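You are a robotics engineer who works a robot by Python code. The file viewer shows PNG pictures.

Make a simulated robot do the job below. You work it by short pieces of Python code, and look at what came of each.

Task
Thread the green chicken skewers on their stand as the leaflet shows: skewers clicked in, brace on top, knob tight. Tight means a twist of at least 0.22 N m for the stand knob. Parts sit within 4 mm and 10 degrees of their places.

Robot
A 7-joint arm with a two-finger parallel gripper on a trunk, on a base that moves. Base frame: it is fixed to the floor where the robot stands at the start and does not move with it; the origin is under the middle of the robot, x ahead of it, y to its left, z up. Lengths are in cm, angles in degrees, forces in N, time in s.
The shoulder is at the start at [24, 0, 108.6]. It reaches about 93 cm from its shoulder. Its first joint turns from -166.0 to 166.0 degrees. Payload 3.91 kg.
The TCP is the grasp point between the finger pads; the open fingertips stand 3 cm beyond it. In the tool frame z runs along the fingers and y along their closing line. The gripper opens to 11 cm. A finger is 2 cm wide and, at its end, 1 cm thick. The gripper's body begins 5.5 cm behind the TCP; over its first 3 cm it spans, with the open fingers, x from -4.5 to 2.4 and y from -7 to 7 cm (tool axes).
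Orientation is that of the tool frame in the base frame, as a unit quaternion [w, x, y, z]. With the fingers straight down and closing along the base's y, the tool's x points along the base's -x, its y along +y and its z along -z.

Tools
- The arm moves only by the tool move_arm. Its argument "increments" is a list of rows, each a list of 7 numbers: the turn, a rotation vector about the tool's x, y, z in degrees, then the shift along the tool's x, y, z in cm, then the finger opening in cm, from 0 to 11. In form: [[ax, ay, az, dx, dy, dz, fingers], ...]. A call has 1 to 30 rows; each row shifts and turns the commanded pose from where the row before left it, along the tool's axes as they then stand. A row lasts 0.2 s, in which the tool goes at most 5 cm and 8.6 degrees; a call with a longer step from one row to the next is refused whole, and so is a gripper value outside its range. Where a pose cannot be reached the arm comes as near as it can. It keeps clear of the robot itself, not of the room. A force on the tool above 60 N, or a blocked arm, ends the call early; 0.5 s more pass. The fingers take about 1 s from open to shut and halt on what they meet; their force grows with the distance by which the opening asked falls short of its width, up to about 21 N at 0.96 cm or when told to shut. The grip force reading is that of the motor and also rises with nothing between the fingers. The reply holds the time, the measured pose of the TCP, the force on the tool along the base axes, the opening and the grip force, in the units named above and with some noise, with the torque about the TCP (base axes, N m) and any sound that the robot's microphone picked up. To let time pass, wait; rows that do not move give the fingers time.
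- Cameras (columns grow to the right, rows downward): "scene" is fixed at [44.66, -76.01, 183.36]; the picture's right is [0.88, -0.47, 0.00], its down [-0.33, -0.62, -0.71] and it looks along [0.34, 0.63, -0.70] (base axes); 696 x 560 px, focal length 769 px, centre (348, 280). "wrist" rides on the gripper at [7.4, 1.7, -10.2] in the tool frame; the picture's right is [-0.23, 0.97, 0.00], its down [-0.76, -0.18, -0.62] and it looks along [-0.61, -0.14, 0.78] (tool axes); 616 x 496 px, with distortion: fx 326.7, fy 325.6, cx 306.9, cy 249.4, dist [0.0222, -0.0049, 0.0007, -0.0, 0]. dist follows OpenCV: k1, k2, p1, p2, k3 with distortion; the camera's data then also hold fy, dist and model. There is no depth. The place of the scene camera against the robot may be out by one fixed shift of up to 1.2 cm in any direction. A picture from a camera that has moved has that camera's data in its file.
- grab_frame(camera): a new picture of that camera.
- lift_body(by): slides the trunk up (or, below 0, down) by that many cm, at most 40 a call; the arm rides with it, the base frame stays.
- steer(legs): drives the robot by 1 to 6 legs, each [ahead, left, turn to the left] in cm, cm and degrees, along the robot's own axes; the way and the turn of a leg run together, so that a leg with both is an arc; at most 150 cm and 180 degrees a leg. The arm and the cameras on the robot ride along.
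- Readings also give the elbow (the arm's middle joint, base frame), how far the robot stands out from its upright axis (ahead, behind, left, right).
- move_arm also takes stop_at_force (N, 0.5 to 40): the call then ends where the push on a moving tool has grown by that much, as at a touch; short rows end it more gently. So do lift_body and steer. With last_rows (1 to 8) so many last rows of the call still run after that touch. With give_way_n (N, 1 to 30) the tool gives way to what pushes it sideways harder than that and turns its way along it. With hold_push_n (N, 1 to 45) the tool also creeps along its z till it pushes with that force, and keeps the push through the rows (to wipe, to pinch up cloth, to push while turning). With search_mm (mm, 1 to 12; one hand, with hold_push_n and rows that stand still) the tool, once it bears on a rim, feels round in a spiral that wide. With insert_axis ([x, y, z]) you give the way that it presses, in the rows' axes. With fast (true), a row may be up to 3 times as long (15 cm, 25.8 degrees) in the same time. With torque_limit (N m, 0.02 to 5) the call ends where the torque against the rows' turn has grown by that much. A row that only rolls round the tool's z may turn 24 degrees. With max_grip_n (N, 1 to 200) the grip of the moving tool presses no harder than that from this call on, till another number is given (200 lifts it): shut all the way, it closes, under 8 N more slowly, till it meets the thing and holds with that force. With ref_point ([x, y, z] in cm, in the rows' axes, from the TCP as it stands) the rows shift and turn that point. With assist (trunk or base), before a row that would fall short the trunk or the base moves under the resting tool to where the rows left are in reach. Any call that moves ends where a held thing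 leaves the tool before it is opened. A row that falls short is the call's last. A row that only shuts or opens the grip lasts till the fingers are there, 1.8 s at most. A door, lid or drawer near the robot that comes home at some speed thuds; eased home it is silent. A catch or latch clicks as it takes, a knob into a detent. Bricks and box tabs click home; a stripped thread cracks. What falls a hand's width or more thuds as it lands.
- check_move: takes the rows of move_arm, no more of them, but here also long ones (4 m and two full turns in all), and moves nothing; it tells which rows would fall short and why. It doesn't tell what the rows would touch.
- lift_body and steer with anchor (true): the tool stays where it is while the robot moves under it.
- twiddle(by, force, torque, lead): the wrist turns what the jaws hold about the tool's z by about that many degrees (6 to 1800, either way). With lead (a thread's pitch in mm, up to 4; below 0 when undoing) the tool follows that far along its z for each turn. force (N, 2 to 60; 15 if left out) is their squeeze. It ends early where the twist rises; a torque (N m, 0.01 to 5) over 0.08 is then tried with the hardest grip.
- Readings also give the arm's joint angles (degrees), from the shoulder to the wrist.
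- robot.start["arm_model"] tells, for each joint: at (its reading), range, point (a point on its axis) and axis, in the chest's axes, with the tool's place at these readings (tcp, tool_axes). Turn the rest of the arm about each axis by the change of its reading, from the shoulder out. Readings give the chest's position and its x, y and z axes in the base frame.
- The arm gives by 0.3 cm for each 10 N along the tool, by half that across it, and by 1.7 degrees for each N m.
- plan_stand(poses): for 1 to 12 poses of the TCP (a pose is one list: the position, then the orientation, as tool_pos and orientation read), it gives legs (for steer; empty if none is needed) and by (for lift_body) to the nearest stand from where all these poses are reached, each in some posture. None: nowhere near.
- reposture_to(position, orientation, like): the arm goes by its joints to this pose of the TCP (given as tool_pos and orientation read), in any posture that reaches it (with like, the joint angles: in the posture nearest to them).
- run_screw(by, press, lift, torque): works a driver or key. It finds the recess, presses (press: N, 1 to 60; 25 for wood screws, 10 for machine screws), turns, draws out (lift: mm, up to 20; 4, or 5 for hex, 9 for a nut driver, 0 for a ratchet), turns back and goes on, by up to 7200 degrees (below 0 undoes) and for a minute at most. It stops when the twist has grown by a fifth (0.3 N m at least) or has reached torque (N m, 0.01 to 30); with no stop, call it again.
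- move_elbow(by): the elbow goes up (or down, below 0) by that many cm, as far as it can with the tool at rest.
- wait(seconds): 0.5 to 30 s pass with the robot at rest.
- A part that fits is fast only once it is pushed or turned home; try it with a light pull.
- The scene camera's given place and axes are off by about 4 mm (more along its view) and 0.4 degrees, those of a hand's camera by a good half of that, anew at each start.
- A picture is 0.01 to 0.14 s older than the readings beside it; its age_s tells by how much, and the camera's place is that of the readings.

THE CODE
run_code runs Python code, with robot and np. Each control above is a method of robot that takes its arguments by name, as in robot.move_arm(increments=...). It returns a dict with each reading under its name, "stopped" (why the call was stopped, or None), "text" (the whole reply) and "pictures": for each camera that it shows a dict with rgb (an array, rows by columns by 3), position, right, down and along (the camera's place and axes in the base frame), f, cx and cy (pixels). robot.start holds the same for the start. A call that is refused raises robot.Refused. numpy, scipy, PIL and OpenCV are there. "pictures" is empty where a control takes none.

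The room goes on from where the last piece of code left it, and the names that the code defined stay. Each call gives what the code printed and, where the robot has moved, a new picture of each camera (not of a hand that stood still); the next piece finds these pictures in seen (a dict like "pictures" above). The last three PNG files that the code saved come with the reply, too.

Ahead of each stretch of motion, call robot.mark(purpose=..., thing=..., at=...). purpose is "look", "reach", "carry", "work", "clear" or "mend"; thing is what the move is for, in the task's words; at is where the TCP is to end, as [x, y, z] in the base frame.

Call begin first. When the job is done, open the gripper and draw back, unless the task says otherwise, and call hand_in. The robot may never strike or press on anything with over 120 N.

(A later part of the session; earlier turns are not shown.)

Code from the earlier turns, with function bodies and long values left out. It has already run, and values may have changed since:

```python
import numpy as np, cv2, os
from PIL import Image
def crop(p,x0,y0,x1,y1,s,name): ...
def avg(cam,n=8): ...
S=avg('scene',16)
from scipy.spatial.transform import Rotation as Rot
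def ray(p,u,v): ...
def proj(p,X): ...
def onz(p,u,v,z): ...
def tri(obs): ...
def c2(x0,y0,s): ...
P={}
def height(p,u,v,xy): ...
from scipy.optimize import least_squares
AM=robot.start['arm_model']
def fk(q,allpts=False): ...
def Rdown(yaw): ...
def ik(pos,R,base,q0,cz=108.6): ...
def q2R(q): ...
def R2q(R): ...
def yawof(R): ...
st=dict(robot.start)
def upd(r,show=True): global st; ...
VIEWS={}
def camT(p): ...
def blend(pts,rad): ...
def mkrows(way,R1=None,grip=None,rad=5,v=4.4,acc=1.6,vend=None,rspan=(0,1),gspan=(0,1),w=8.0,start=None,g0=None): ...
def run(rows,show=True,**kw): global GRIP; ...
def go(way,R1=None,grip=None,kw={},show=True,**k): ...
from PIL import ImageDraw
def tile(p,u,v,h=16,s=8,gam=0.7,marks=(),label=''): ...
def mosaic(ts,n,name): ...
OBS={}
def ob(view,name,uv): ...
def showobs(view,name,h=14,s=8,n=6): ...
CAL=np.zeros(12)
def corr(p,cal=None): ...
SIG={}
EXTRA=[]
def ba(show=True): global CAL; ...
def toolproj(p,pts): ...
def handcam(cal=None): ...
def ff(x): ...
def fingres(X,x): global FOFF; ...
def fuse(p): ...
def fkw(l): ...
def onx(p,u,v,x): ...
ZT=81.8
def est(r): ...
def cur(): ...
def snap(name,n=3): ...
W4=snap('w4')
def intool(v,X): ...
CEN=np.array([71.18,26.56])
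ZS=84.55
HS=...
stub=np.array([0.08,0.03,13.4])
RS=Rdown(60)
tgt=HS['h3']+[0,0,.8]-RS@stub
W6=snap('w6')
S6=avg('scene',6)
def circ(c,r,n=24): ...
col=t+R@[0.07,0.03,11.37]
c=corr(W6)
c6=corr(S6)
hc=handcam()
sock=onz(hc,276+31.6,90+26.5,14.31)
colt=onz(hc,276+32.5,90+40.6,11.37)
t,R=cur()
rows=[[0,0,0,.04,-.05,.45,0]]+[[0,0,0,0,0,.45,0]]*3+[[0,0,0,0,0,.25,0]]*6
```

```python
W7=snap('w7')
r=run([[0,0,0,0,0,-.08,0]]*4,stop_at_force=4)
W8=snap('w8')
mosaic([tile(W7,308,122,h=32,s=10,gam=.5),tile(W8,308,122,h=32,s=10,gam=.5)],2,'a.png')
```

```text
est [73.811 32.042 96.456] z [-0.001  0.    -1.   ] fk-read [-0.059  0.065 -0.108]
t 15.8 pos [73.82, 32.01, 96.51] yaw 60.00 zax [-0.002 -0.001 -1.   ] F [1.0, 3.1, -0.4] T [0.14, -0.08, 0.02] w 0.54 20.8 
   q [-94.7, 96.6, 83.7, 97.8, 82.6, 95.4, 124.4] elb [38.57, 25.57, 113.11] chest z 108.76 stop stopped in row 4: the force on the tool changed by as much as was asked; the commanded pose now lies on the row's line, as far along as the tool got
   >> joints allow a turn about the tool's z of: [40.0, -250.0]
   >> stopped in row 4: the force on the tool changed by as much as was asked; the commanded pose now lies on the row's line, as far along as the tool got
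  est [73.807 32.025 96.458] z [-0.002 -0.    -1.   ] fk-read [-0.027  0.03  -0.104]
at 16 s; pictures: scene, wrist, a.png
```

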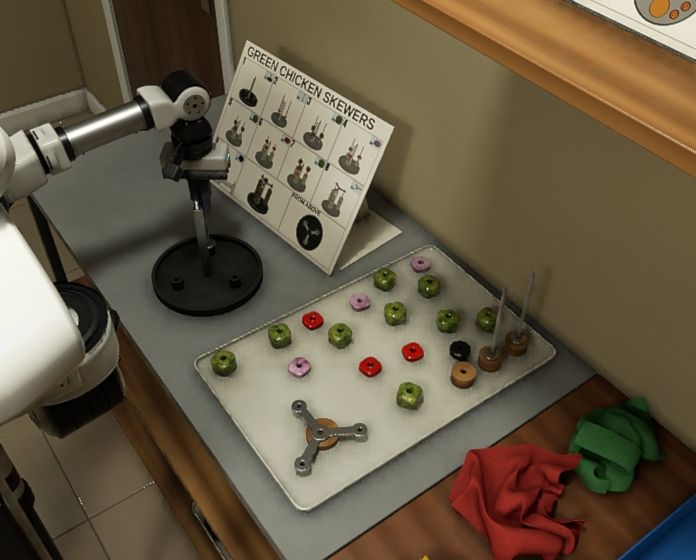

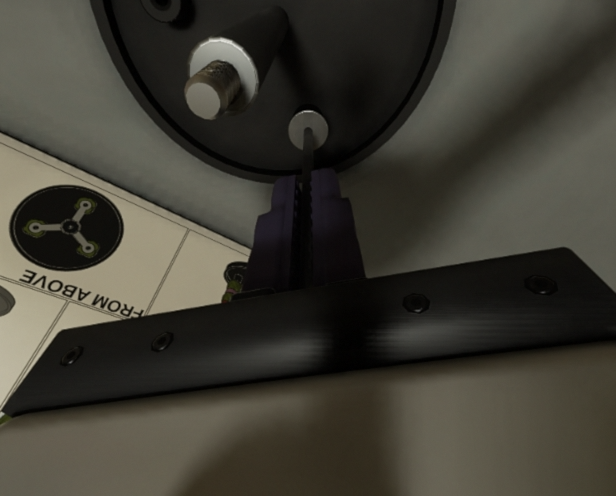

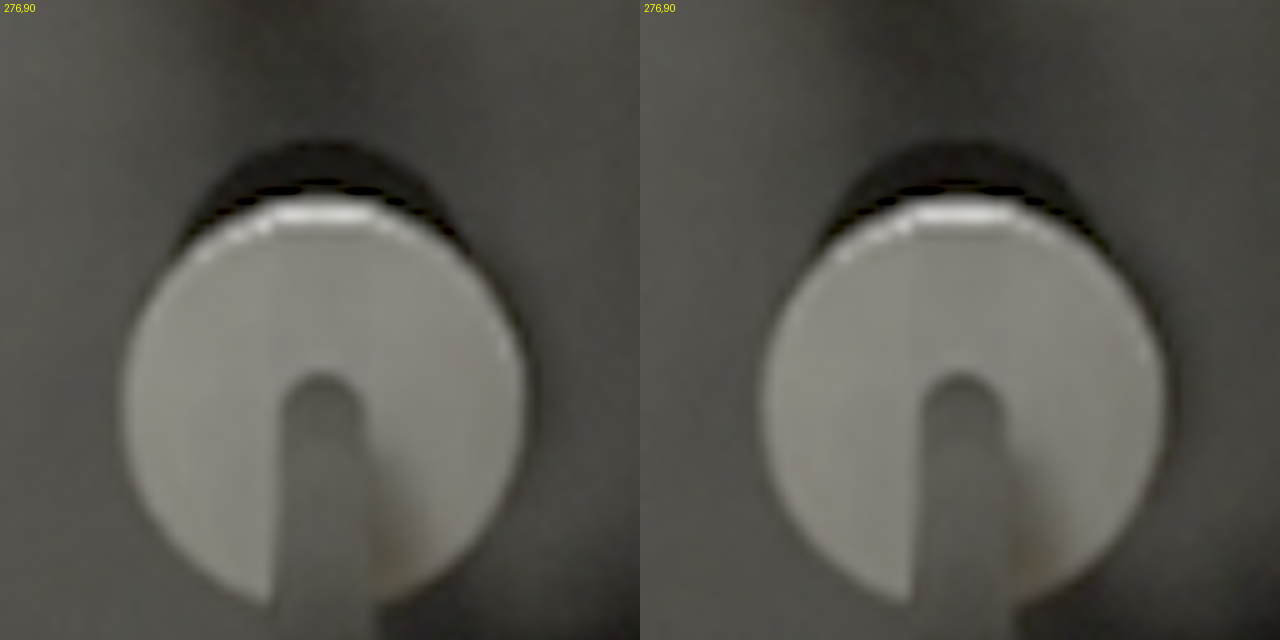

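```python
VOFF={}
def ba(show=True):
    global CAL
    names=sorted({n for v,n in OBS}); idx={n:12+3*i for i,n in enumerate(names)}
    wv=sorted({v for v,n in OBS if v[0]=='w'}); vi={v:12+3*len(names)+3*i for i,v in enumerate(wv)}
    x0=np.r_[CAL,np.concatenate([P[n] for n in names]),np.concatenate([VOFF.get(v,np.zeros(3)) for v in wv])]
    def f(x,rep=False):
        cams={v:corr(VIEWS[v],x[:12]) for v in {v for v,n in OBS}}; X={n:x[idx[n]:idx[n]+3] for n in names}; res=[]
        for v in wv: cams[v]['position']=cams[v]['position']+x[vi[v]:vi[v]+3]; res+=list(x[vi[v]:vi[v]+3]/0.05)
        for (v,n),uv in OBS.items():
            e=proj(cams[v],X[n])-uv; sg=SIG.get((v,n),(0.35 if v[0]=='S' else 0.7)*(2 if n[0]=='g' else 1)); res+=list(e/sg)
            if rep and np.linalg.norm(e)>2*sg: print('  res',v,n,e)
        res+=list(x[:3]/0.8)+list(x[3:6]/0.4)+list(x[6:9]/np.array([.25,.25,.3]))+list(x[9:12]/0.22)
        for grp,sg in ((['g%d'%i for i in range(1,10)],.12),(['o1','o2','o3'],.04),(['r1','r2','r3'],.04),(['b0','b1','b2','b3'],.05),(['s1','s2','s3'],.02),(['t1','t2','t3'],.03),(['h1','h2','h3'],.02)):
            z=np.array([X[n][2] for n in grp]); res+=list((z-z.mean())/sg)
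        for i in '123': res+=list((X['s'+i][:2]-X['t'+i][:2])/0.15)
        res+=list(((X['h1']+X['h2']+X['h3'])[:2]/3-X['ptop'][:2])/0.03)
        for e in EXTRA: res+=list(np.atleast_1d(e(X,x)))
        return np.array(res)
    s=least_squares(f,x0,loss='soft_l1',f_scale=2,max_nfev=12); f(s.x,show); CAL=s.x[:12]
    cov=np.linalg.pinv(s.jac.T@s.jac); sd=np.sqrt(np.diag(cov))
    for n in names: P[n]=s.x[idx[n]:idx[n]+3]
    for v in wv: VOFF[v]=s.x[vi[v]:vi[v]+3]
    if show:
        print('CAL',CAL,'\nsd ',sd[:12],'cost',s.cost,len(s.fun))
        for n in names: print(n,P[n],sd[idx[n]:idx[n]+3].round(2))
        print({v:VOFF[v].round(2).tolist() for v in wv})
ba()
Sc=corr(S); print('wall',onz(Sc,560,335,ZT),onz(Sc,400,207,ZT))
robot.mark(purpose='clear',thing='skewer',at=[73.8,32.0,104.6])
r=run([[0,0,0,0,0,0,2.4]])
t,R=cur()
robot.mark(purpose='reach',thing='skewer',at=[105.5,-15.0,96.0])
s2=(P['s2']+P['t2'])/2
r=go([t+[0,0,9],[s2[0]-3.0,s2[1]+0.3,105],[s2[0]+.05,s2[1],96.0]],Rdown(15),2.2,rad=[3,4],rspan=(.12,.8))
W9=snap('w9')
hc=handcam()
tile(W9,310,190,h=110,s=5,gam=.7,marks=[proj(hc,[[0.07,0,z] for z in np.linspace(-3,11.37,12)]),proj(hc,circ([.07,0,11.37],1.3))]).save('a.png')
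```

```text
CAL [ 0.063  0.759  0.724 -0.025  0.27  -0.353 -0.021  0.26   0.06   0.013
 -0.195 -0.017] 
sd  [0.355 0.364 0.214 0.153 0.143 0.096 0.046 0.118 0.116 0.119 0.103 0.07 ] cost 17.773013698328565 235
b0 [ 73.584 -15.114  83.972] [0.12 0.1  0.19]
b1 [72.833 -9.136 83.969] [0.12 0.1  0.19]
b2 [ 79.133 -17.465  83.973] [0.13 0.1  0.19]
b3 [ 68.754 -18.747  83.976] [0.12 0.08 0.19]
col5 [80.055 21.89  91.063] [0.09 0.11 0.18]
g1 [65.764  4.597 84.914] [0.14 0.17 0.2 ]
g2 [76.338  5.678 84.924] [0.16 0.22 0.21]
g3 [85.434  1.036 84.924] [0.18 0.21 0.21]
g4 [99.118  9.273 84.934] [0.15 0.12 0.17]
g5 [96.406  0.97  84.91 ] [0.13 0.15 0.2 ]
g6 [105.335   3.916  84.917] [0.18 0.18 0.21]
g7 [103.627  -4.793  84.929] [0.17 0.13 0.21]
g8 [109.906  -7.721  84.947] [0.21 0.15 0.21]
g9 [ 89.249 -15.378  84.92 ] [0.13 0.1  0.19]
h1 [65.274 25.877 84.743] [0.1  0.13 0.18]
h2 [74.716 21.619 84.744] [0.09 0.1  0.17]
h3 [73.708 31.867 84.746] [0.09 0.12 0.18]
knob [101.855 -11.184  84.068] [0.15 0.09 0.25]
o1 [76.634 -1.398 83.327] [0.12 0.11 0.15]
o2 [92.648  6.945 83.325] [0.12 0.1  0.15]
o3 [107.624  10.385  83.328] [0.14 0.12 0.15]
psh [71.247 26.452 98.619] [0.08 0.11 0.15]
ptop [ 71.258  26.457 100.4  ] [0.08 0.1  0.14]
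r1 [83.231  6.966 83.358] [0.13 0.17 0.22]
r2 [87.021 -6.814 83.357] [0.14 0.15 0.22]
r3 [94.923 -7.407 83.357] [0.12 0.09 0.22]
s1 [ 99.377 -15.788  84.669] [0.13 0.06 0.18]
s2 [105.399 -15.062  84.666] [0.16 0.1  0.18]
s3 [111.37  -14.286  84.668] [0.17 0.11 0.18]
t1 [ 99.424 -15.752 100.234] [0.15 0.07 0.17]
t2 [105.441 -14.948 100.242] [0.17 0.11 0.17]
t3 [111.365 -14.313 100.236] [0.17 0.11 0.17]
{'w0': [0.0, -0.01, -0.0], 'w1': [-0.01, 0.03, 0.01], 'w2': [-0.09, -0.02, -0.02], 'w3': [0.03, -0.02, -0.0], 'w4': [0.04, 0.02, 0.01], 'w5': [0.05, 0.01, 0.0], 'w6': [-0.05, -0.0, -0.01]}
wall [120.21  -15.433  81.8  ] [113.729  27.889  81.8  ]
t 16.3 pos [73.76, 31.85, 96.38] yaw 60.00 zax [-0.002 -0.001 -1.   ] F [0.5, 0.0, 0.1] T [0.0, -0.03, -0.02] w 2.32 0.0 
   q [-94.8, 96.5, 83.7, 98.1, 82.6, 95.4, 124.3] elb [38.34, 25.75, 113.36] chest z 108.76 stop None
   >> mean force: [0.53, 1.54, 0.27]
   >> joints allow a turn about the tool's z of: [40.0, -250.0]
t 20.7 pos [105.52, -14.89, 96.2] yaw 14.82 zax [-0.001  0.008 -1.   ] F [0.6, 0.6, -0.4] T [-0.02, 0.01, -0.02] w 2.21 0.0 
   q [-21.8, 99.1, 90.3, 69.1, 81.6, 93.2, 126.0] elb [75.51, 5.0, 114.44] chest z 108.75 stop None
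   >> joints allow a turn about the tool's z of: [40.0, -310.0]
  est [105.529 -14.949  96.182] z [-0.001  0.007 -1.   ] fk-read [ 0.018 -0.119 -0.036]
at 21 s; pictures: scene, wrist, a.png
```

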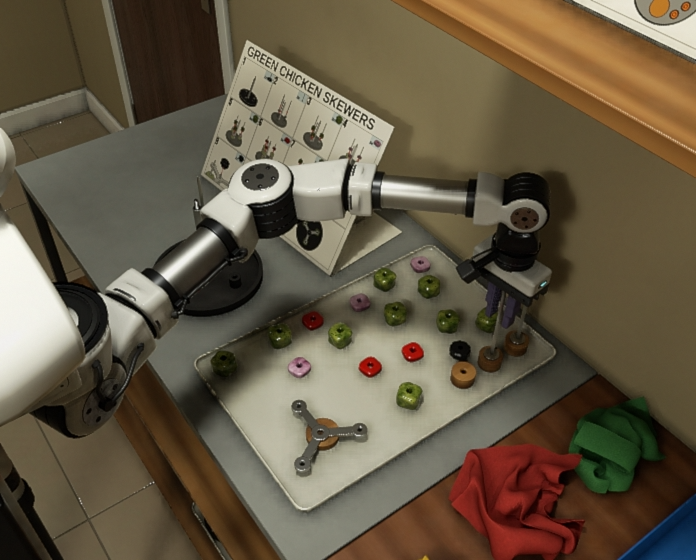

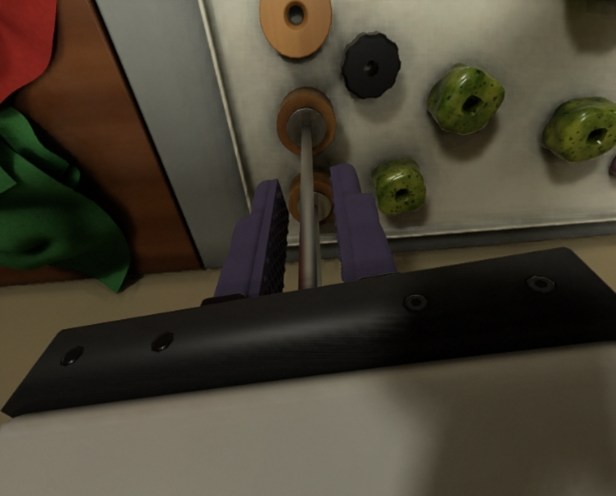

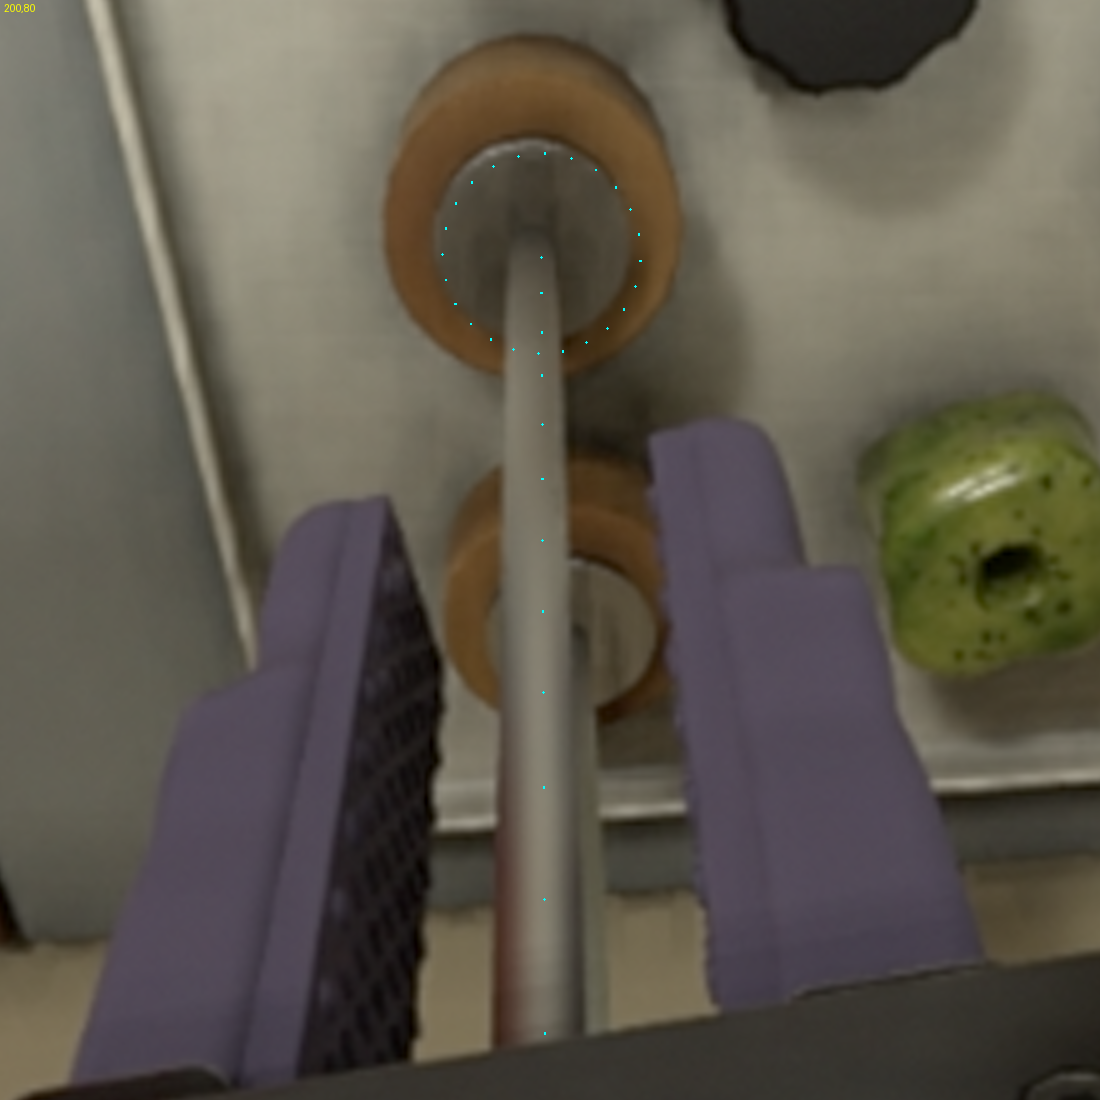

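```python
r=run([[0,0,0,0.08,-0.05,0,1.3],[0,0,0,0,0,0,0]])
W10=snap('w10')
def match(pa,uva,pb,uvb,h=22,sr=12):
    def g(p): return cv2.cvtColor(p['rgb'],cv2.COLOR_RGB2GRAY).astype(np.float32)
    s=4
    T=cv2.resize(cv2.getRectSubPix(g(pa),(2*h,2*h),(uva[0]-.5,uva[1]-.5)),None,fx=s,fy=s,interpolation=cv2.INTER_CUBIC)
    I=cv2.resize(cv2.getRectSubPix(g(pb),(2*(h+sr),2*(h+sr)),(uvb[0]-.5,uvb[1]-.5)),None,fx=s,fy=s,interpolation=cv2.INTER_CUBIC)
    m=cv2.matchTemplate(I,T,cv2.TM_CCOEFF_NORMED); _,mx,_,l=cv2.minMaxLoc(m)
    return np.array(uvb)+np.array(l)/s-sr,mx
uv,mx=match(W4,OBS[('w4','s1')],W10,(308,130)); t,R=cur(); colz=t[2]-P['s2'][2]
col=onz(handcam(),*uv,colz); print(uv,mx,col)
assert abs(st['grip_width']-.54)<.1 and mx>.7
ob('w10','s2',uv)
stub=col*np.array([1,1,0])+[0,0,colz+2.0]
HS={k:P[k].copy() for k in ('h1','h2','h3')}
robot.mark(purpose='carry',thing='skewer',at=[65.3,25.9,96.5])
tgt=HS['h1']+[0,0,.8]-RS@stub
r=go([t+[0,0,5.5],[69,17.5,102],tgt],RS,0,rad=[2,6],rspan=(.15,.9),acc=1.3)
W11=snap('w11'); S11=avg('scene',6)
t,R=cur(); print('stub',t+R@stub,HS['h1'])
c=corr(W11); c6=corr(S11); cw_=t+R@col
mosaic([tile(W11,308,122,h=32,s=10,gam=.5,marks=[proj(c,circ(HS['h1'],1.0)),proj(c,circ(cw_,1.3))]),tile(S11,*proj(c6,HS['h1']),h=32,s=10,gam=.5,marks=[proj(c6,HS['h1']),proj(c6,cw_)])],2,'a.png')
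```

```text
t 21.9 pos [105.52, -15.08, 96.03] yaw 14.82 zax [-0.001  0.004 -1.   ] F [-0.1, 0.2, 0.3] T [-0.02, 0.03, 0.02] w 0.55 20.8 
   q [-21.9, 99.0, 90.3, 69.3, 81.7, 93.1, 125.8] elb [75.51, 5.0, 114.44] chest z 108.75 stop None
   >> joints allow a turn about the tool's z of: [40.0, -310.0]
  est [105.513 -15.032  96.044] z [-0.     0.005 -1.   ] fk-read [-0.014  0.095  0.028]
[307.75 129.75] 0.8391685485839844 [ 0.188 -0.011 11.378]
t 25.9 pos [65.24, 26.24, 98.73] yaw 59.75 zax [-0.003 -0.004 -1.   ] F [0.2, -0.2, -1.0] T [0.02, 0.01, 0.0] w 0.55 20.6 
   q [-109.2, 96.6, 77.6, 116.9, 78.1, 98.1, 119.1] elb [29.52, 23.4, 113.52] chest z 108.78 stop None
   >> joints allow a turn about the tool's z of: [50.0, -150.0]
  est [65.189 26.198 98.716] z [-0.003 -0.005 -1.   ] fk-read [-0.102 -0.084 -0.028]
stub [65.068 25.969 85.34 ] [65.274 25.877 84.743]
at 26 s; pictures: scene, wrist, a.png
```

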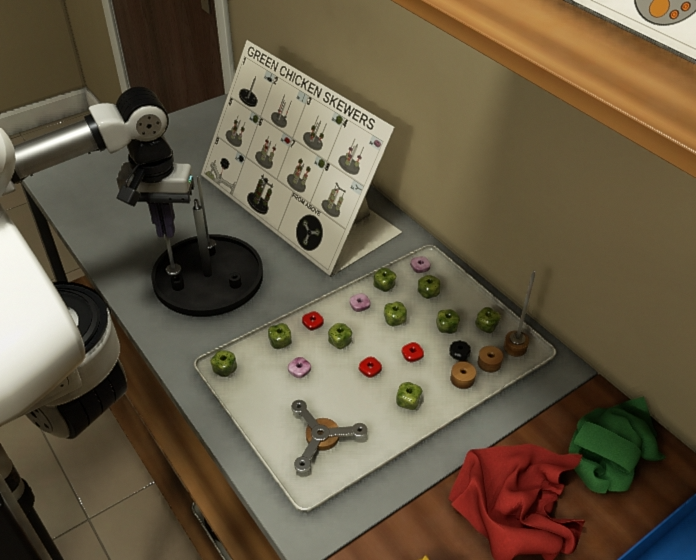

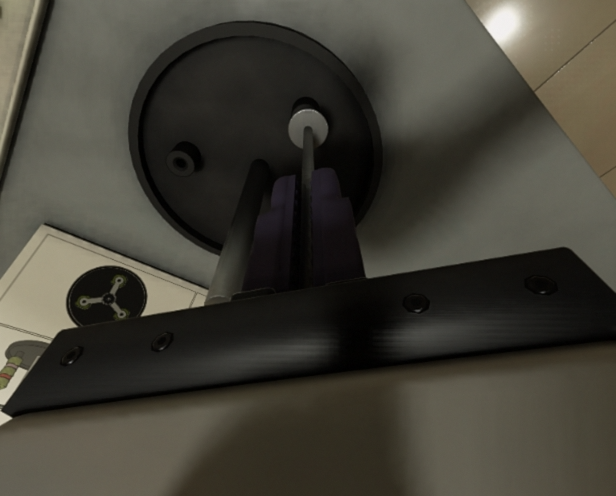

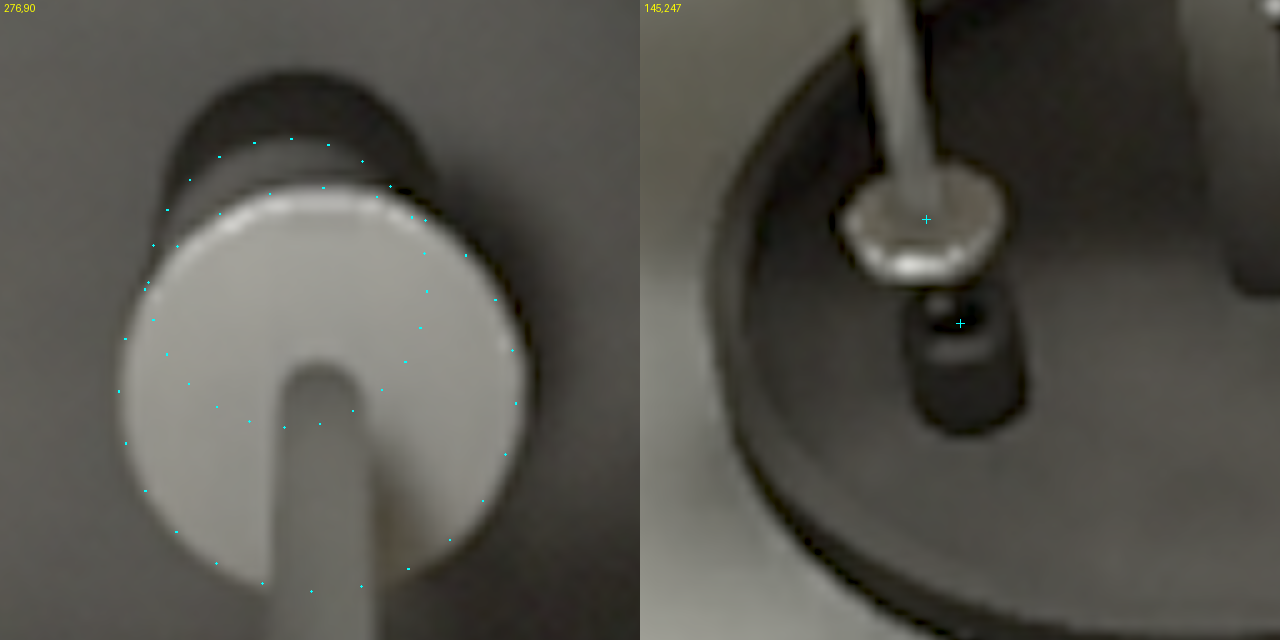

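```python
hc=handcam(); t,R=cur()
sock=onz(hc,276+29.5,90+27.9,t[2]-84.75); colt=onz(hc,276+32.3,90+39.6,colz); print(sock,colt)
ob('w11','h1',(276+29.5,90+27.9)); SIG[('w11','h1')]=1.0
d=(sock-colt)[:2]; print(d)
robot.mark(purpose='work',thing='skewer',at=[65.35,26.05,96.4])
rows=[[0,0,0,d[0],d[1],.15,0]]+[[0,0,0,0,0,.45,0]]*3+[[0,0,0,0,0,.25,0]]*8
r=run(rows,stop_at_force=14)
if 'snap' in r['text']:
    r=run([[0,0,0,0,0,-.08,0]]*5,stop_at_force=4)
W12=snap('w12')
tile(W12,308,122,h=32,s=10,gam=.5).save('a.png')
```

```text
[ 0.205 -0.172 13.966] [ 0.189  0.026 11.378]
[ 0.016 -0.199]
t 28.6 pos [65.39, 26.06, 96.38] yaw 59.84 zax [-0.001 -0.003 -1.   ] F [0.8, 0.7, 0.7] T [0.13, -0.05, 0.02] w 0.55 21.0 
   q [-109.2, 95.1, 80.1, 118.0, 80.7, 96.3, 118.6] elb [29.51, 23.51, 112.67] chest z 108.76 stop stopped in row 11: the force on the tool changed by as much as was asked; the commanded pose now lies on the row's line, as far along as the tool got
   >> joints allow a turn about the tool's z of: [50.0, -190.0]
   >> heard: snap
   >> stopped in row 11: the force on the tool changed by as much as was asked; the commanded pose now lies on the row's line, as far along as the tool got
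t 29.9 pos [65.38, 26.04, 96.38] yaw 59.84 zax [ 0.  0. -1.] F [1.4, 2.4, 0.4] T [0.07, -0.12, 0.01] w 0.55 21.1 
   q [-109.3, 95.1, 80.1, 118.2, 80.8, 96.3, 118.5] elb [29.51, 23.51, 112.67] chest z 108.78 stop stopped in row 4: the force on the tool changed by as much as was asked; the commanded pose now lies on the row's line, as far along as the tool got
   >> joints allow a turn about the tool's z of: [50.0, -190.0]
   >> stopped in row 4: the force on the tool changed by as much as was asked; the commanded pose now lies on the row's line, as far along as the tool got
  est [65.337 26.025 96.397] z [-0.  0. -1.] fk-read [-0.087 -0.03   0.033]
at 30 s; pictures: scene, wrist, a.png
```

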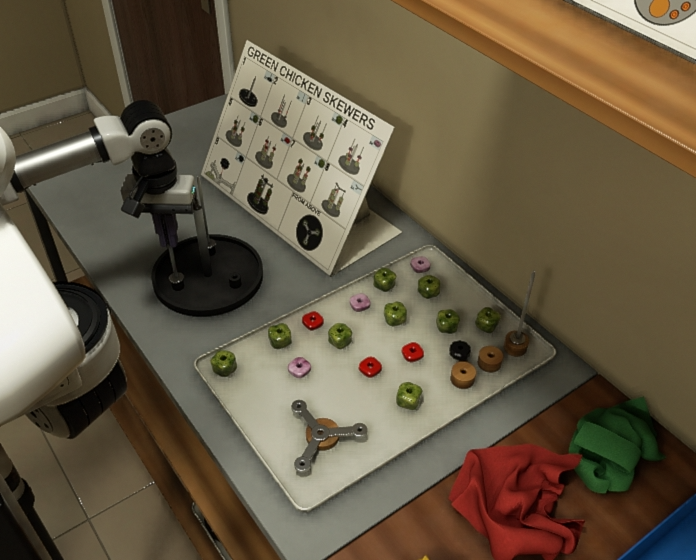

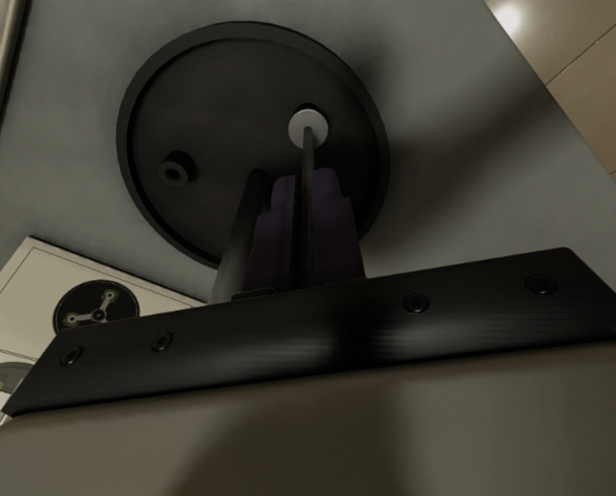

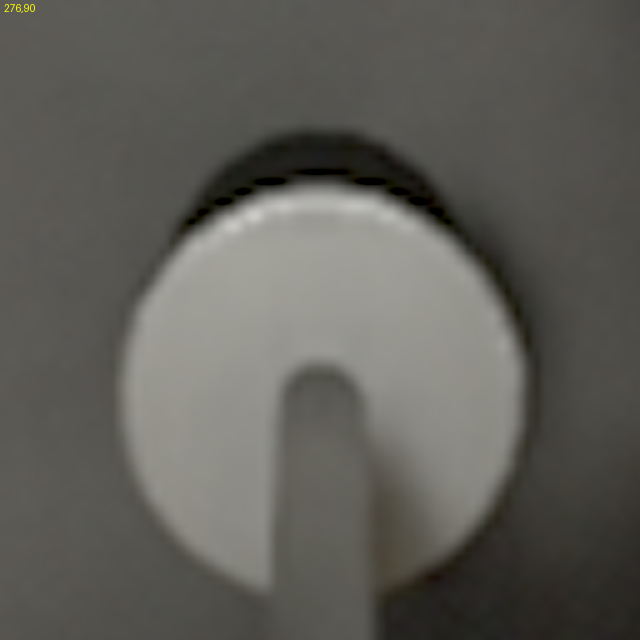

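```python
robot.mark(purpose='clear',thing='skewer',at=[65.3,26.0,105])
r=run([[0,0,0,0,0,0,2.4]])
t,R=cur()
robot.mark(purpose='reach',thing='skewer',at=[111.4,-14.3,96.0])
s3=(P['s3']+P['t3'])/2
rows=mkrows([t+[0,0,9.3],[s3[0]-5.0,s3[1]+0.3,104],[s3[0]-.05,s3[1]-.05,95.9]],Rdown(10),2.2,rad=[3,4],rspan=(.12,.8))
ck_=robot.check_move(increments=rows)['text']; print(ck_)
if 'every row' in ck_:
    r=run(rows)
    W13=snap('w13')
    hc=handcam()
    tile(W13,310,190,h=110,s=5,gam=.7,marks=[proj(hc,[[0.07,0,z] for z in np.linspace(-3,11.37,12)]),proj(hc,circ([.07,0,11.37],1.3))]).save('a.png')
```

```text
t 30.7 pos [65.33, 25.86, 96.53] yaw 60.26 zax [ 0.  0. -1.] F [-0.3, 0.1, 1.2] T [0.01, -0.01, 0.0] w 2.36 0.1 
   q [-109.3, 95.1, 80.1, 118.4, 80.7, 96.2, 117.9] elb [29.5, 23.52, 112.58] chest z 108.78 stop None
   >> mean force: [1.03, 2.0, -0.12]
   >> joints allow a turn about the tool's z of: [50.0, -190.0]
every row is in reach
t 35.2 pos [111.29, -14.36, 95.96] yaw 9.87 zax [-0.002 -0.004 -1.   ] F [-0.6, 0.0, 0.8] T [0.01, 0.06, 0.04] w 2.22 0.0 
   q [-11.4, 98.9, 93.9, 46.8, 80.7, 93.3, 143.1] elb [77.58, -1.19, 114.18] chest z 108.71 stop None
   >> joints allow a turn about the tool's z of: [30.0, -320.0]
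  est [111.257 -14.417  95.983] z [-0.002 -0.003 -1.   ] fk-read [-0.066 -0.113  0.047]
at 35 s; pictures: scene, wrist, a.png
```

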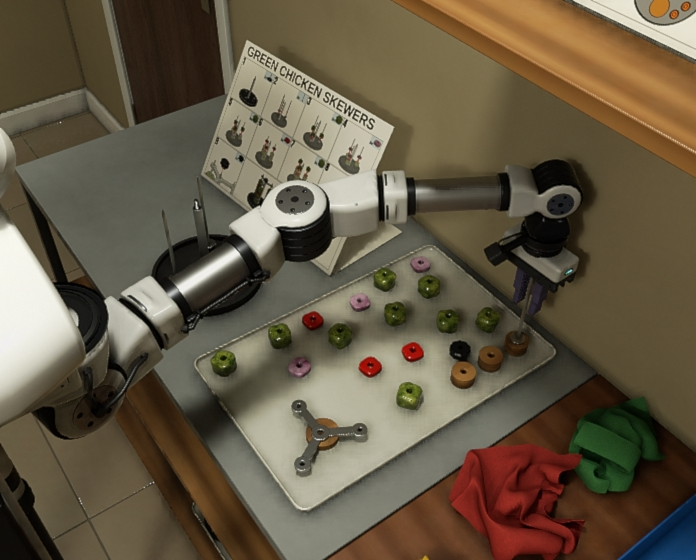

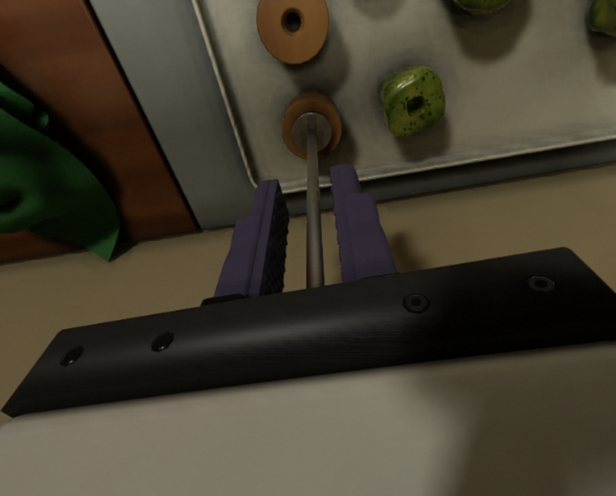

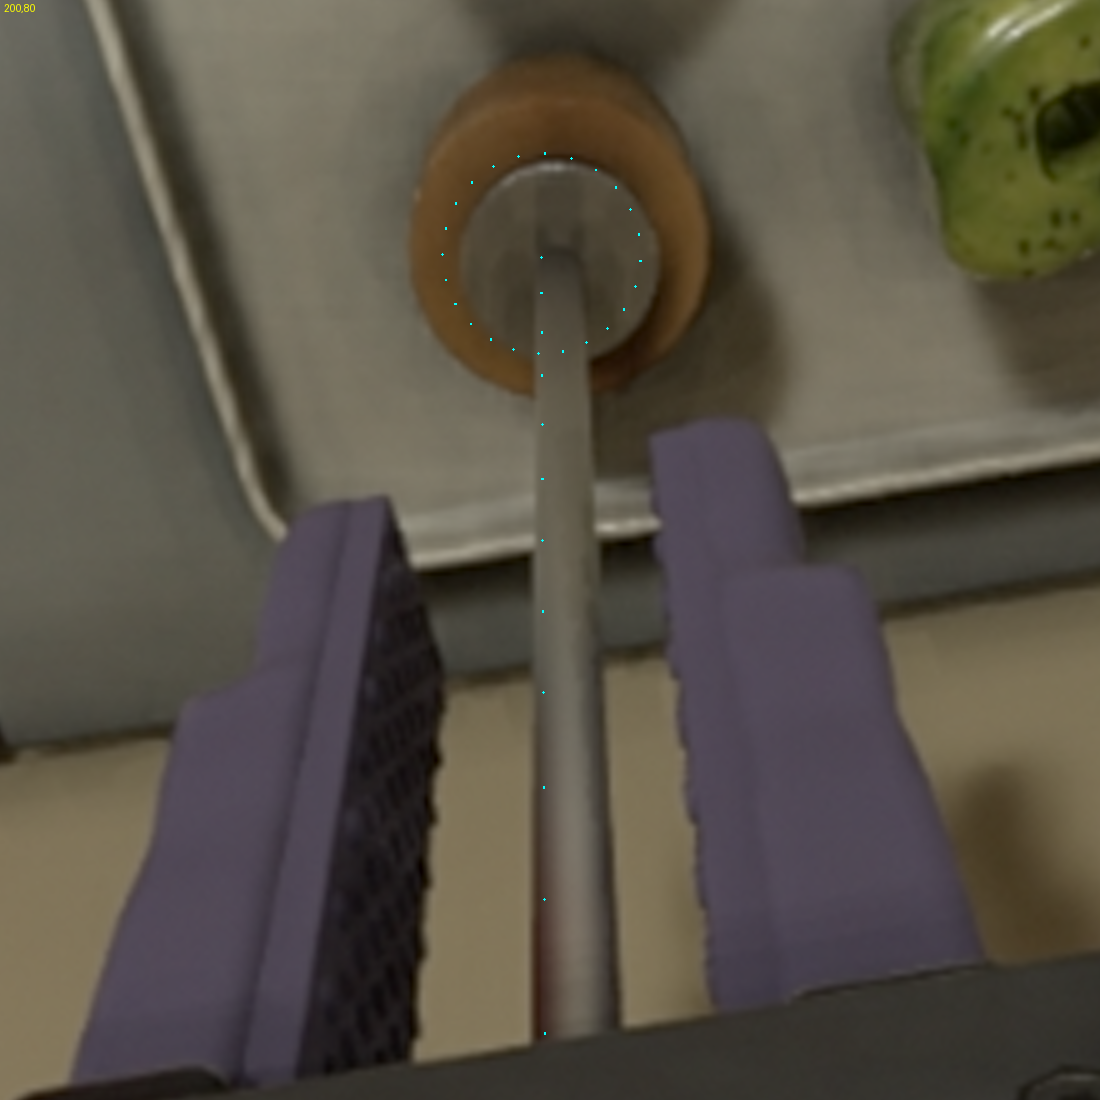

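```python
S13=avg('scene',3); l=st
p_,R_,pts=fk(l['joint angles'],True); Rc=np.array(l['chest axes']).T; ch=np.array(l['chest position'])
def jaxis(q,i):
    T=np.eye(3)
    for j in range(i): T=T@Rot.from_rotvec(np.array(AM['axis'][j])*np.radians(q[j]-AM['at'][j])).as_matrix()
    return T@np.array(AM['axis'][i])
ax=Rc@jaxis(l['joint angles'],3); el=ch+Rc@pts[3]; print(ax,el)
c=corr(S13)
tile(S13,300,220,h=80,s=6,gam=.7,marks=[proj(c,[el+ax*k for k in range(-10,11,2)]),proj(c,el),proj(c,circ(el+ax*6,5)),proj(c,circ(el-ax*6,5))]).save('b.png')
r=run([[0,0,0,0,0.23,0,1.3],[0,0,0,0,0,0,0]])
W14=snap('w14')
uv,mx=match(W10,OBS[('w10','s2')],W14,(308,130)); t,R=cur(); colz=t[2]-P['s3'][2]
col=onz(handcam(),*uv,colz); print(uv,mx,col)
assert abs(st['grip_width']-.54)<.1 and mx>.7
ob('w14','s3',uv)
stub=col*np.array([1,1,0])+[0,0,colz+2.0]
robot.mark(purpose='carry',thing='skewer',at=[74.75,21.7,96.4])
tgt=HS['h2']+[0,0,.9]-RS@stub
r=go([t+[0,0,5.5],[77.5,18.8,101.5],tgt],RS,0,rad=[2,3],rspan=(.2,.9),acc=1.3)
W15=snap('w15'); S15=avg('scene',6)
t,R=cur(); print('stub',t+R@stub,HS['h2'])
c=corr(W15); c6=corr(S15); cw_=t+R@col
mosaic([tile(W15,308,122,h=32,s=10,gam=.5,marks=[proj(c,circ(HS['h2'],1.0)),proj(c,circ(cw_,1.3))]),tile(S15,*proj(c6,HS['h2']),h=32,s=10,gam=.5,marks=[proj(c6,HS['h2']),proj(c6,cw_)])],2,'a.png')
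```

```text
[ 0.122  0.116 -0.986] [ 77.711  -1.175 114.038]
t 35.8 pos [111.28, -14.19, 95.95] yaw 9.87 zax [ 0.    -0.004 -1.   ] F [-0.2, -0.2, 0.6] T [0.0, -0.01, 0.03] w 0.54 20.7 
   q [-11.7, 98.9, 93.9, 46.9, 80.8, 93.2, 143.2] elb [77.53, -1.04, 113.85] chest z 108.71 stop None
   >> joints allow a turn about the tool's z of: [30.0, -320.0]
  est [111.274 -14.176  95.974] z [ 0.    -0.002 -1.   ] fk-read [-0.012  0.028  0.047]
[308.5  133.25] 0.7637180685997009 [-0.021 -0.009 11.305]
t 39.4 pos [74.5, 21.38, 99.15] yaw 60.00 zax [ 0.002  0.001 -1.   ] F [-0.2, -0.1, -1.0] T [0.0, -0.02, 0.05] w 0.53 20.8 
   q [-95.0, 105.2, 83.1, 112.7, 73.4, 90.3, 109.6] elb [38.46, 24.39, 118.38] chest z 108.69 stop None
   >> joints allow a turn about the tool's z of: [60.0, -60.0]
  est [74.492 21.44  99.131] z [ 0.001  0.001 -1.   ] fk-read [-0.017  0.121 -0.037]
stub [74.525 21.466 85.826] [74.716 21.619 84.744]
at 39 s; pictures: scene, wrist, b.png, a.png
```

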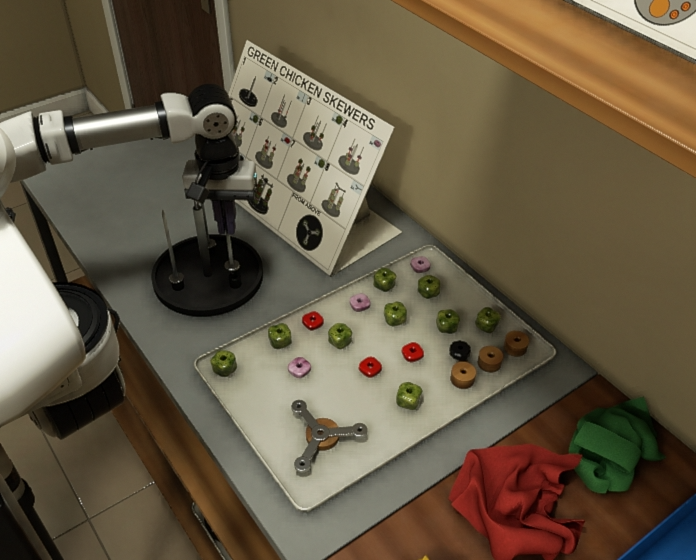

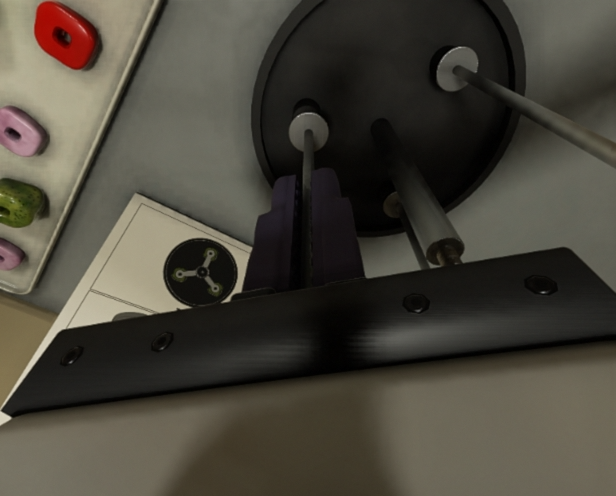

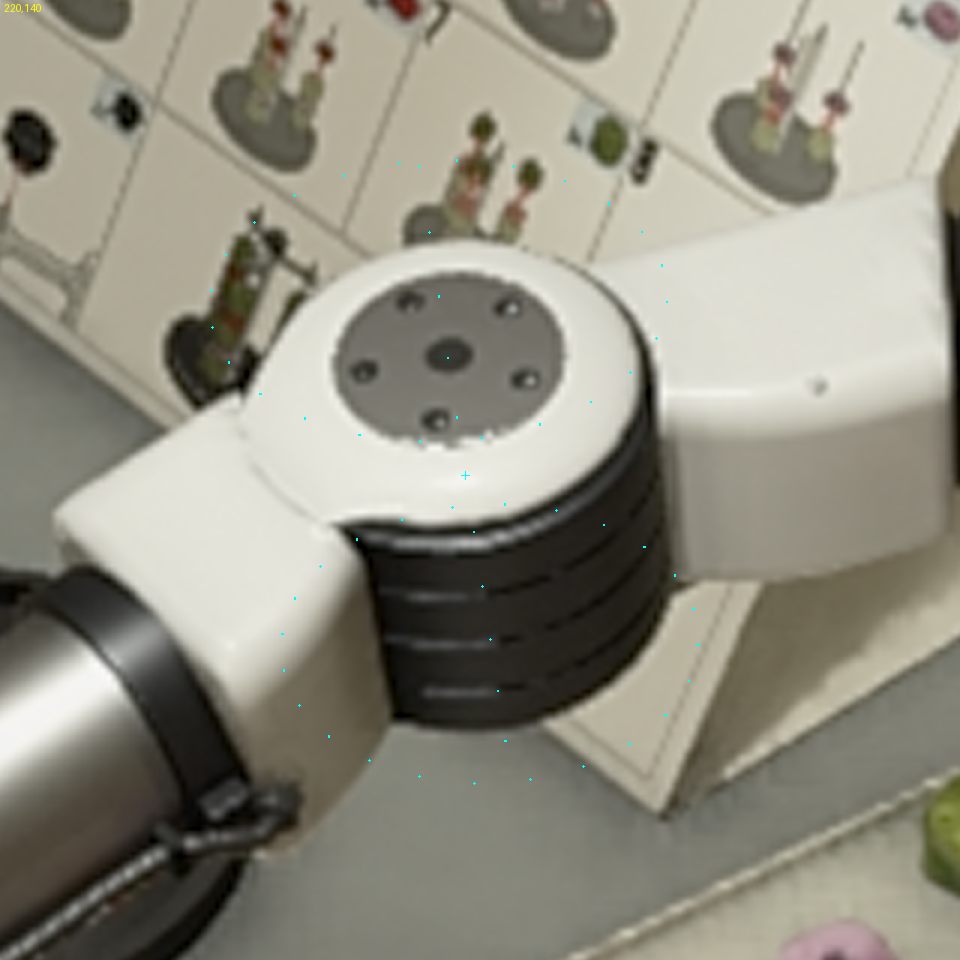

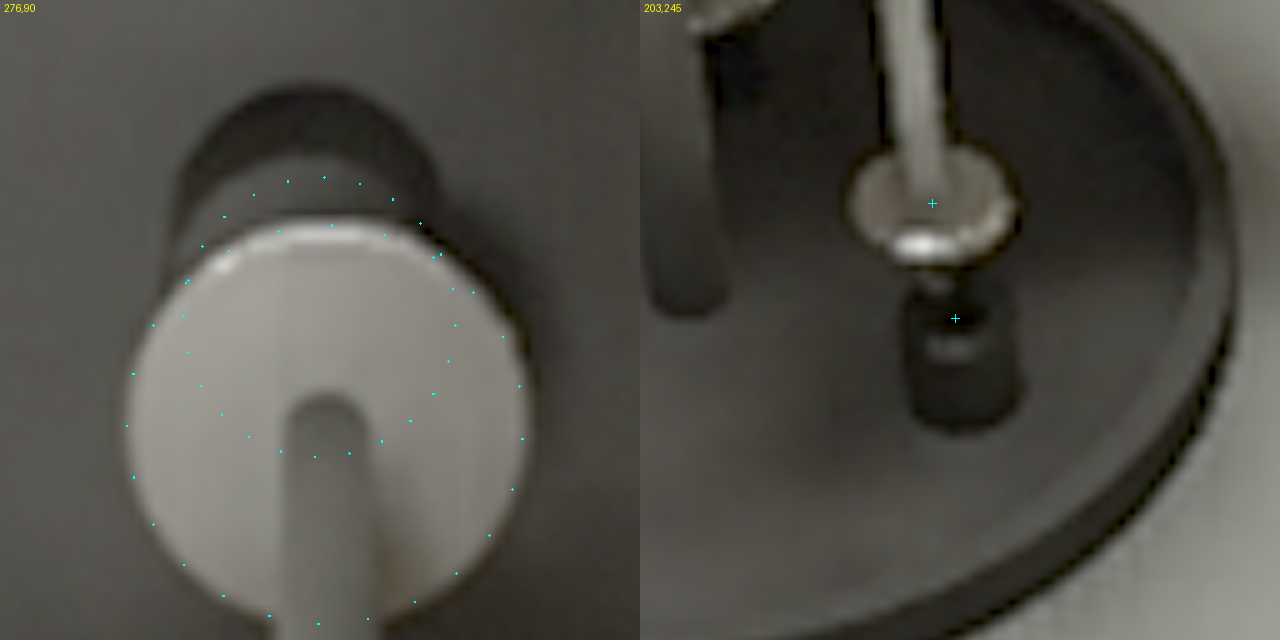

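```python
hc=handcam(); t,R=cur()
sock=onz(hc,276+30.6,90+29.3,t[2]-84.75); colt=onz(hc,276+32.9,90+42.8,colz); print(sock,colt)
ob('w15','h2',(276+30.6,90+29.3)); SIG[('w15','h2')]=1.0
d=(sock-colt)[:2]; print(d)
robot.mark(purpose='work',thing='skewer',at=[74.65,21.45,96.4])
rows=[[0,0,0,d[0],d[1],.4,0]]+[[0,0,0,0,0,.45,0]]*3+[[0,0,0,0,0,.25,0]]*9
r=run(rows,stop_at_force=14)
if 'snap' in r['text']:
    r=run([[0,0,0,0,0,-.08,0]]*5,stop_at_force=4)
W16=snap('w16')
tile(W16,308,122,h=32,s=10,gam=.5).save('a.png')
```

```text
[-0.028 -0.147 14.381] [ 0.002  0.023 11.305]
[-0.03  -0.171]
t 42.2 pos [74.89, 21.52, 96.47] yaw 60.10 zax [-0.002 -0.001 -1.   ] F [-3.2, 0.3, 2.7] T [-0.02, 0.13, 0.01] w 0.53 21.0 
   q [-94.3, 103.4, 86.1, 113.3, 76.2, 88.4, 108.9] elb [38.6, 24.93, 117.29] chest z 108.68 stop stopped in row 12: the force on the tool changed by as much as was asked; the commanded pose now lies on the row's line, as far along as the tool got
   >> joints allow a turn about the tool's z of: [60.0, -100.0]
   >> heard: snap
   >> stopped in row 12: the force on the tool changed by as much as was asked; the commanded pose now lies on the row's line, as far along as the tool got
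t 43.6 pos [74.89, 21.52, 96.47] yaw 60.10 zax [-0.002 -0.001 -1.   ] F [-0.4, 0.3, 0.2] T [-0.04, 0.02, 0.01] w 0.53 20.6 
   q [-94.4, 103.4, 86.0, 113.4, 76.2, 88.3, 109.0] elb [38.6, 24.93, 117.29] chest z 108.7 stop stopped in row 4: the force on the tool changed by as much as was asked; the commanded pose now lies on the row's line, as far along as the tool got
   >> joints allow a turn about the tool's z of: [60.0, -90.0]
   >> stopped in row 4: the force on the tool changed by as much as was asked; the commanded pose now lies on the row's line, as far along as the tool got
  est [74.829 21.536 96.44 ] z [-0.001  0.    -1.   ] fk-read [-0.123  0.032 -0.06 ]
at 44 s; pictures: scene, wrist, a.png
```

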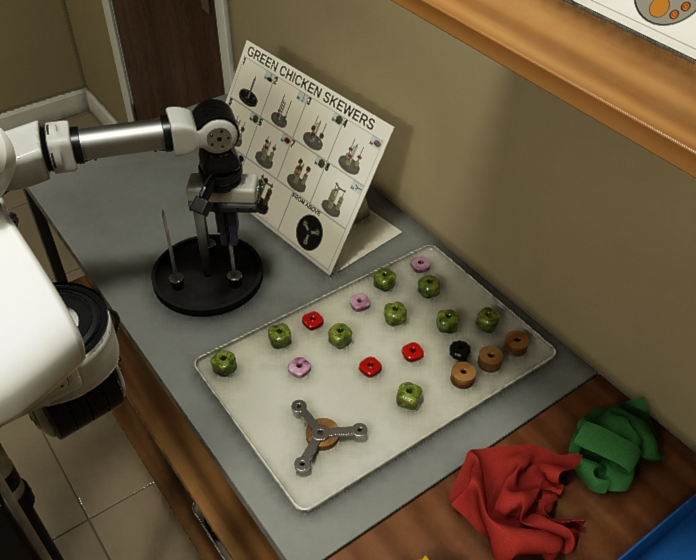

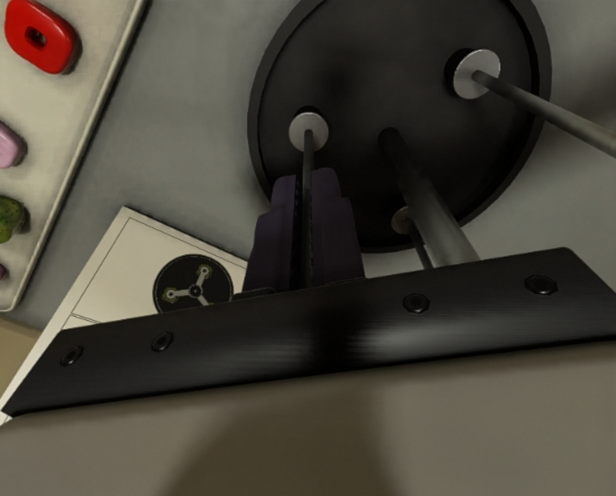

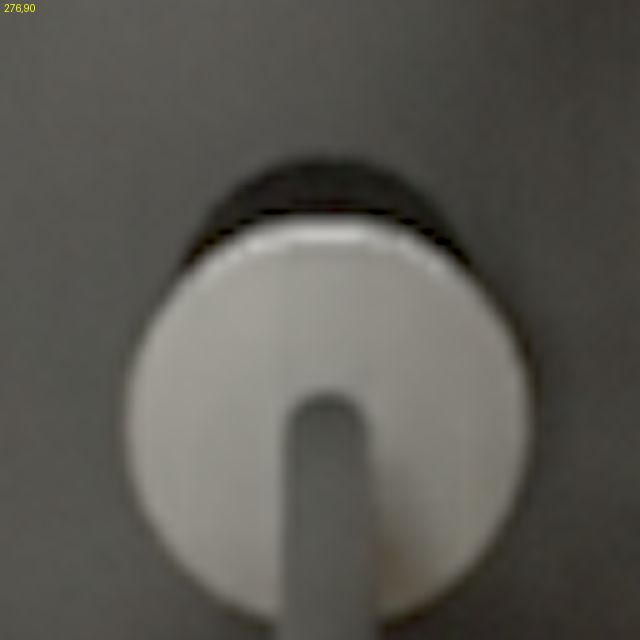

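```python
robot.mark(purpose='clear',thing='skewer',at=[74.8,21.5,104.3])
r=run([[0,0,0,0,0,0,2.6]])
r=upd(robot.lift_body(by=7.9))
W17=snap('w17'); S17=avg('scene',10); VIEWS['S17']=S17
def rect(p,c,half=3.0,s=40,gam=.7):
    n=int(2*half*s); a=(np.arange(n)+.5)/s-half; X,Y=np.meshgrid(a,-a)
    pts=np.c_[c[0]+X.ravel(),c[1]+Y.ravel(),np.full(n*n,c[2])]
    uv=proj(p,pts).reshape(n,n,2).astype(np.float32)-.5
    t=cv2.remap(p.get('rgbf',p['rgb']).astype(np.float32),uv[...,0],uv[...,1],cv2.INTER_CUBIC)
    return Image.fromarray((255*np.clip(t/255,0,1)**gam).astype(np.uint8))
def cam(v):
    q=corr(VIEWS[v]); q['position']=q['position']+VOFF.get(v,0); return q
ts=[]
for k in ['g%d'%i for i in range(1,10)]+['o1','o2','o3','r1','r2','r3']:
    I=rect(cam('S17') if k!='g1' else cam('S'),P[k]-[0,0,.1],half=3,s=40); ImageDraw.Draw(I).text((2,2),k,fill=(255,0,0)); ts.append(I)
mosaic(ts,5,'a.png')
mosaic([tile(W8,66,228,h=62,s=7,gam=.6).rotate(180),tile(W6,84,209,h=62,s=7,gam=.6).rotate(180)],2,'b.png')
```

```text
t 44.3 pos [74.91, 21.56, 96.4] yaw 60.10 zax [ 0.  0. -1.] F [-0.4, 0.1, 0.2] T [0.01, -0.02, 0.0] w 2.66 0.1 
   q [-94.2, 103.4, 86.0, 113.3, 76.2, 88.3, 108.9] elb [39.02, 25.06, 117.3] chest z 108.69 stop None
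   >> mean force: [-0.46, 0.48, 0.12]
   >> joints allow a turn about the tool's z of: [60.0, -90.0]
t 45.9 pos [74.96, 21.52, 104.07] yaw 60.10 zax [-0.002 -0.001 -1.   ] F [-0.6, 0.2, 1.0] T [-0.02, 0.05, 0.01] w 2.66 0.0 
   q [-94.2, 103.2, 85.9, 113.3, 76.3, 88.5, 108.8] elb [38.84, 25.11, 125.02] chest z 116.46 stop None
  est [ 74.956  21.517 104.113] z [-0.001 -0.    -1.   ] fk-read [-0.008 -0.007  0.085]
at 46 s; pictures: scene, wrist, a.png, b.png
```

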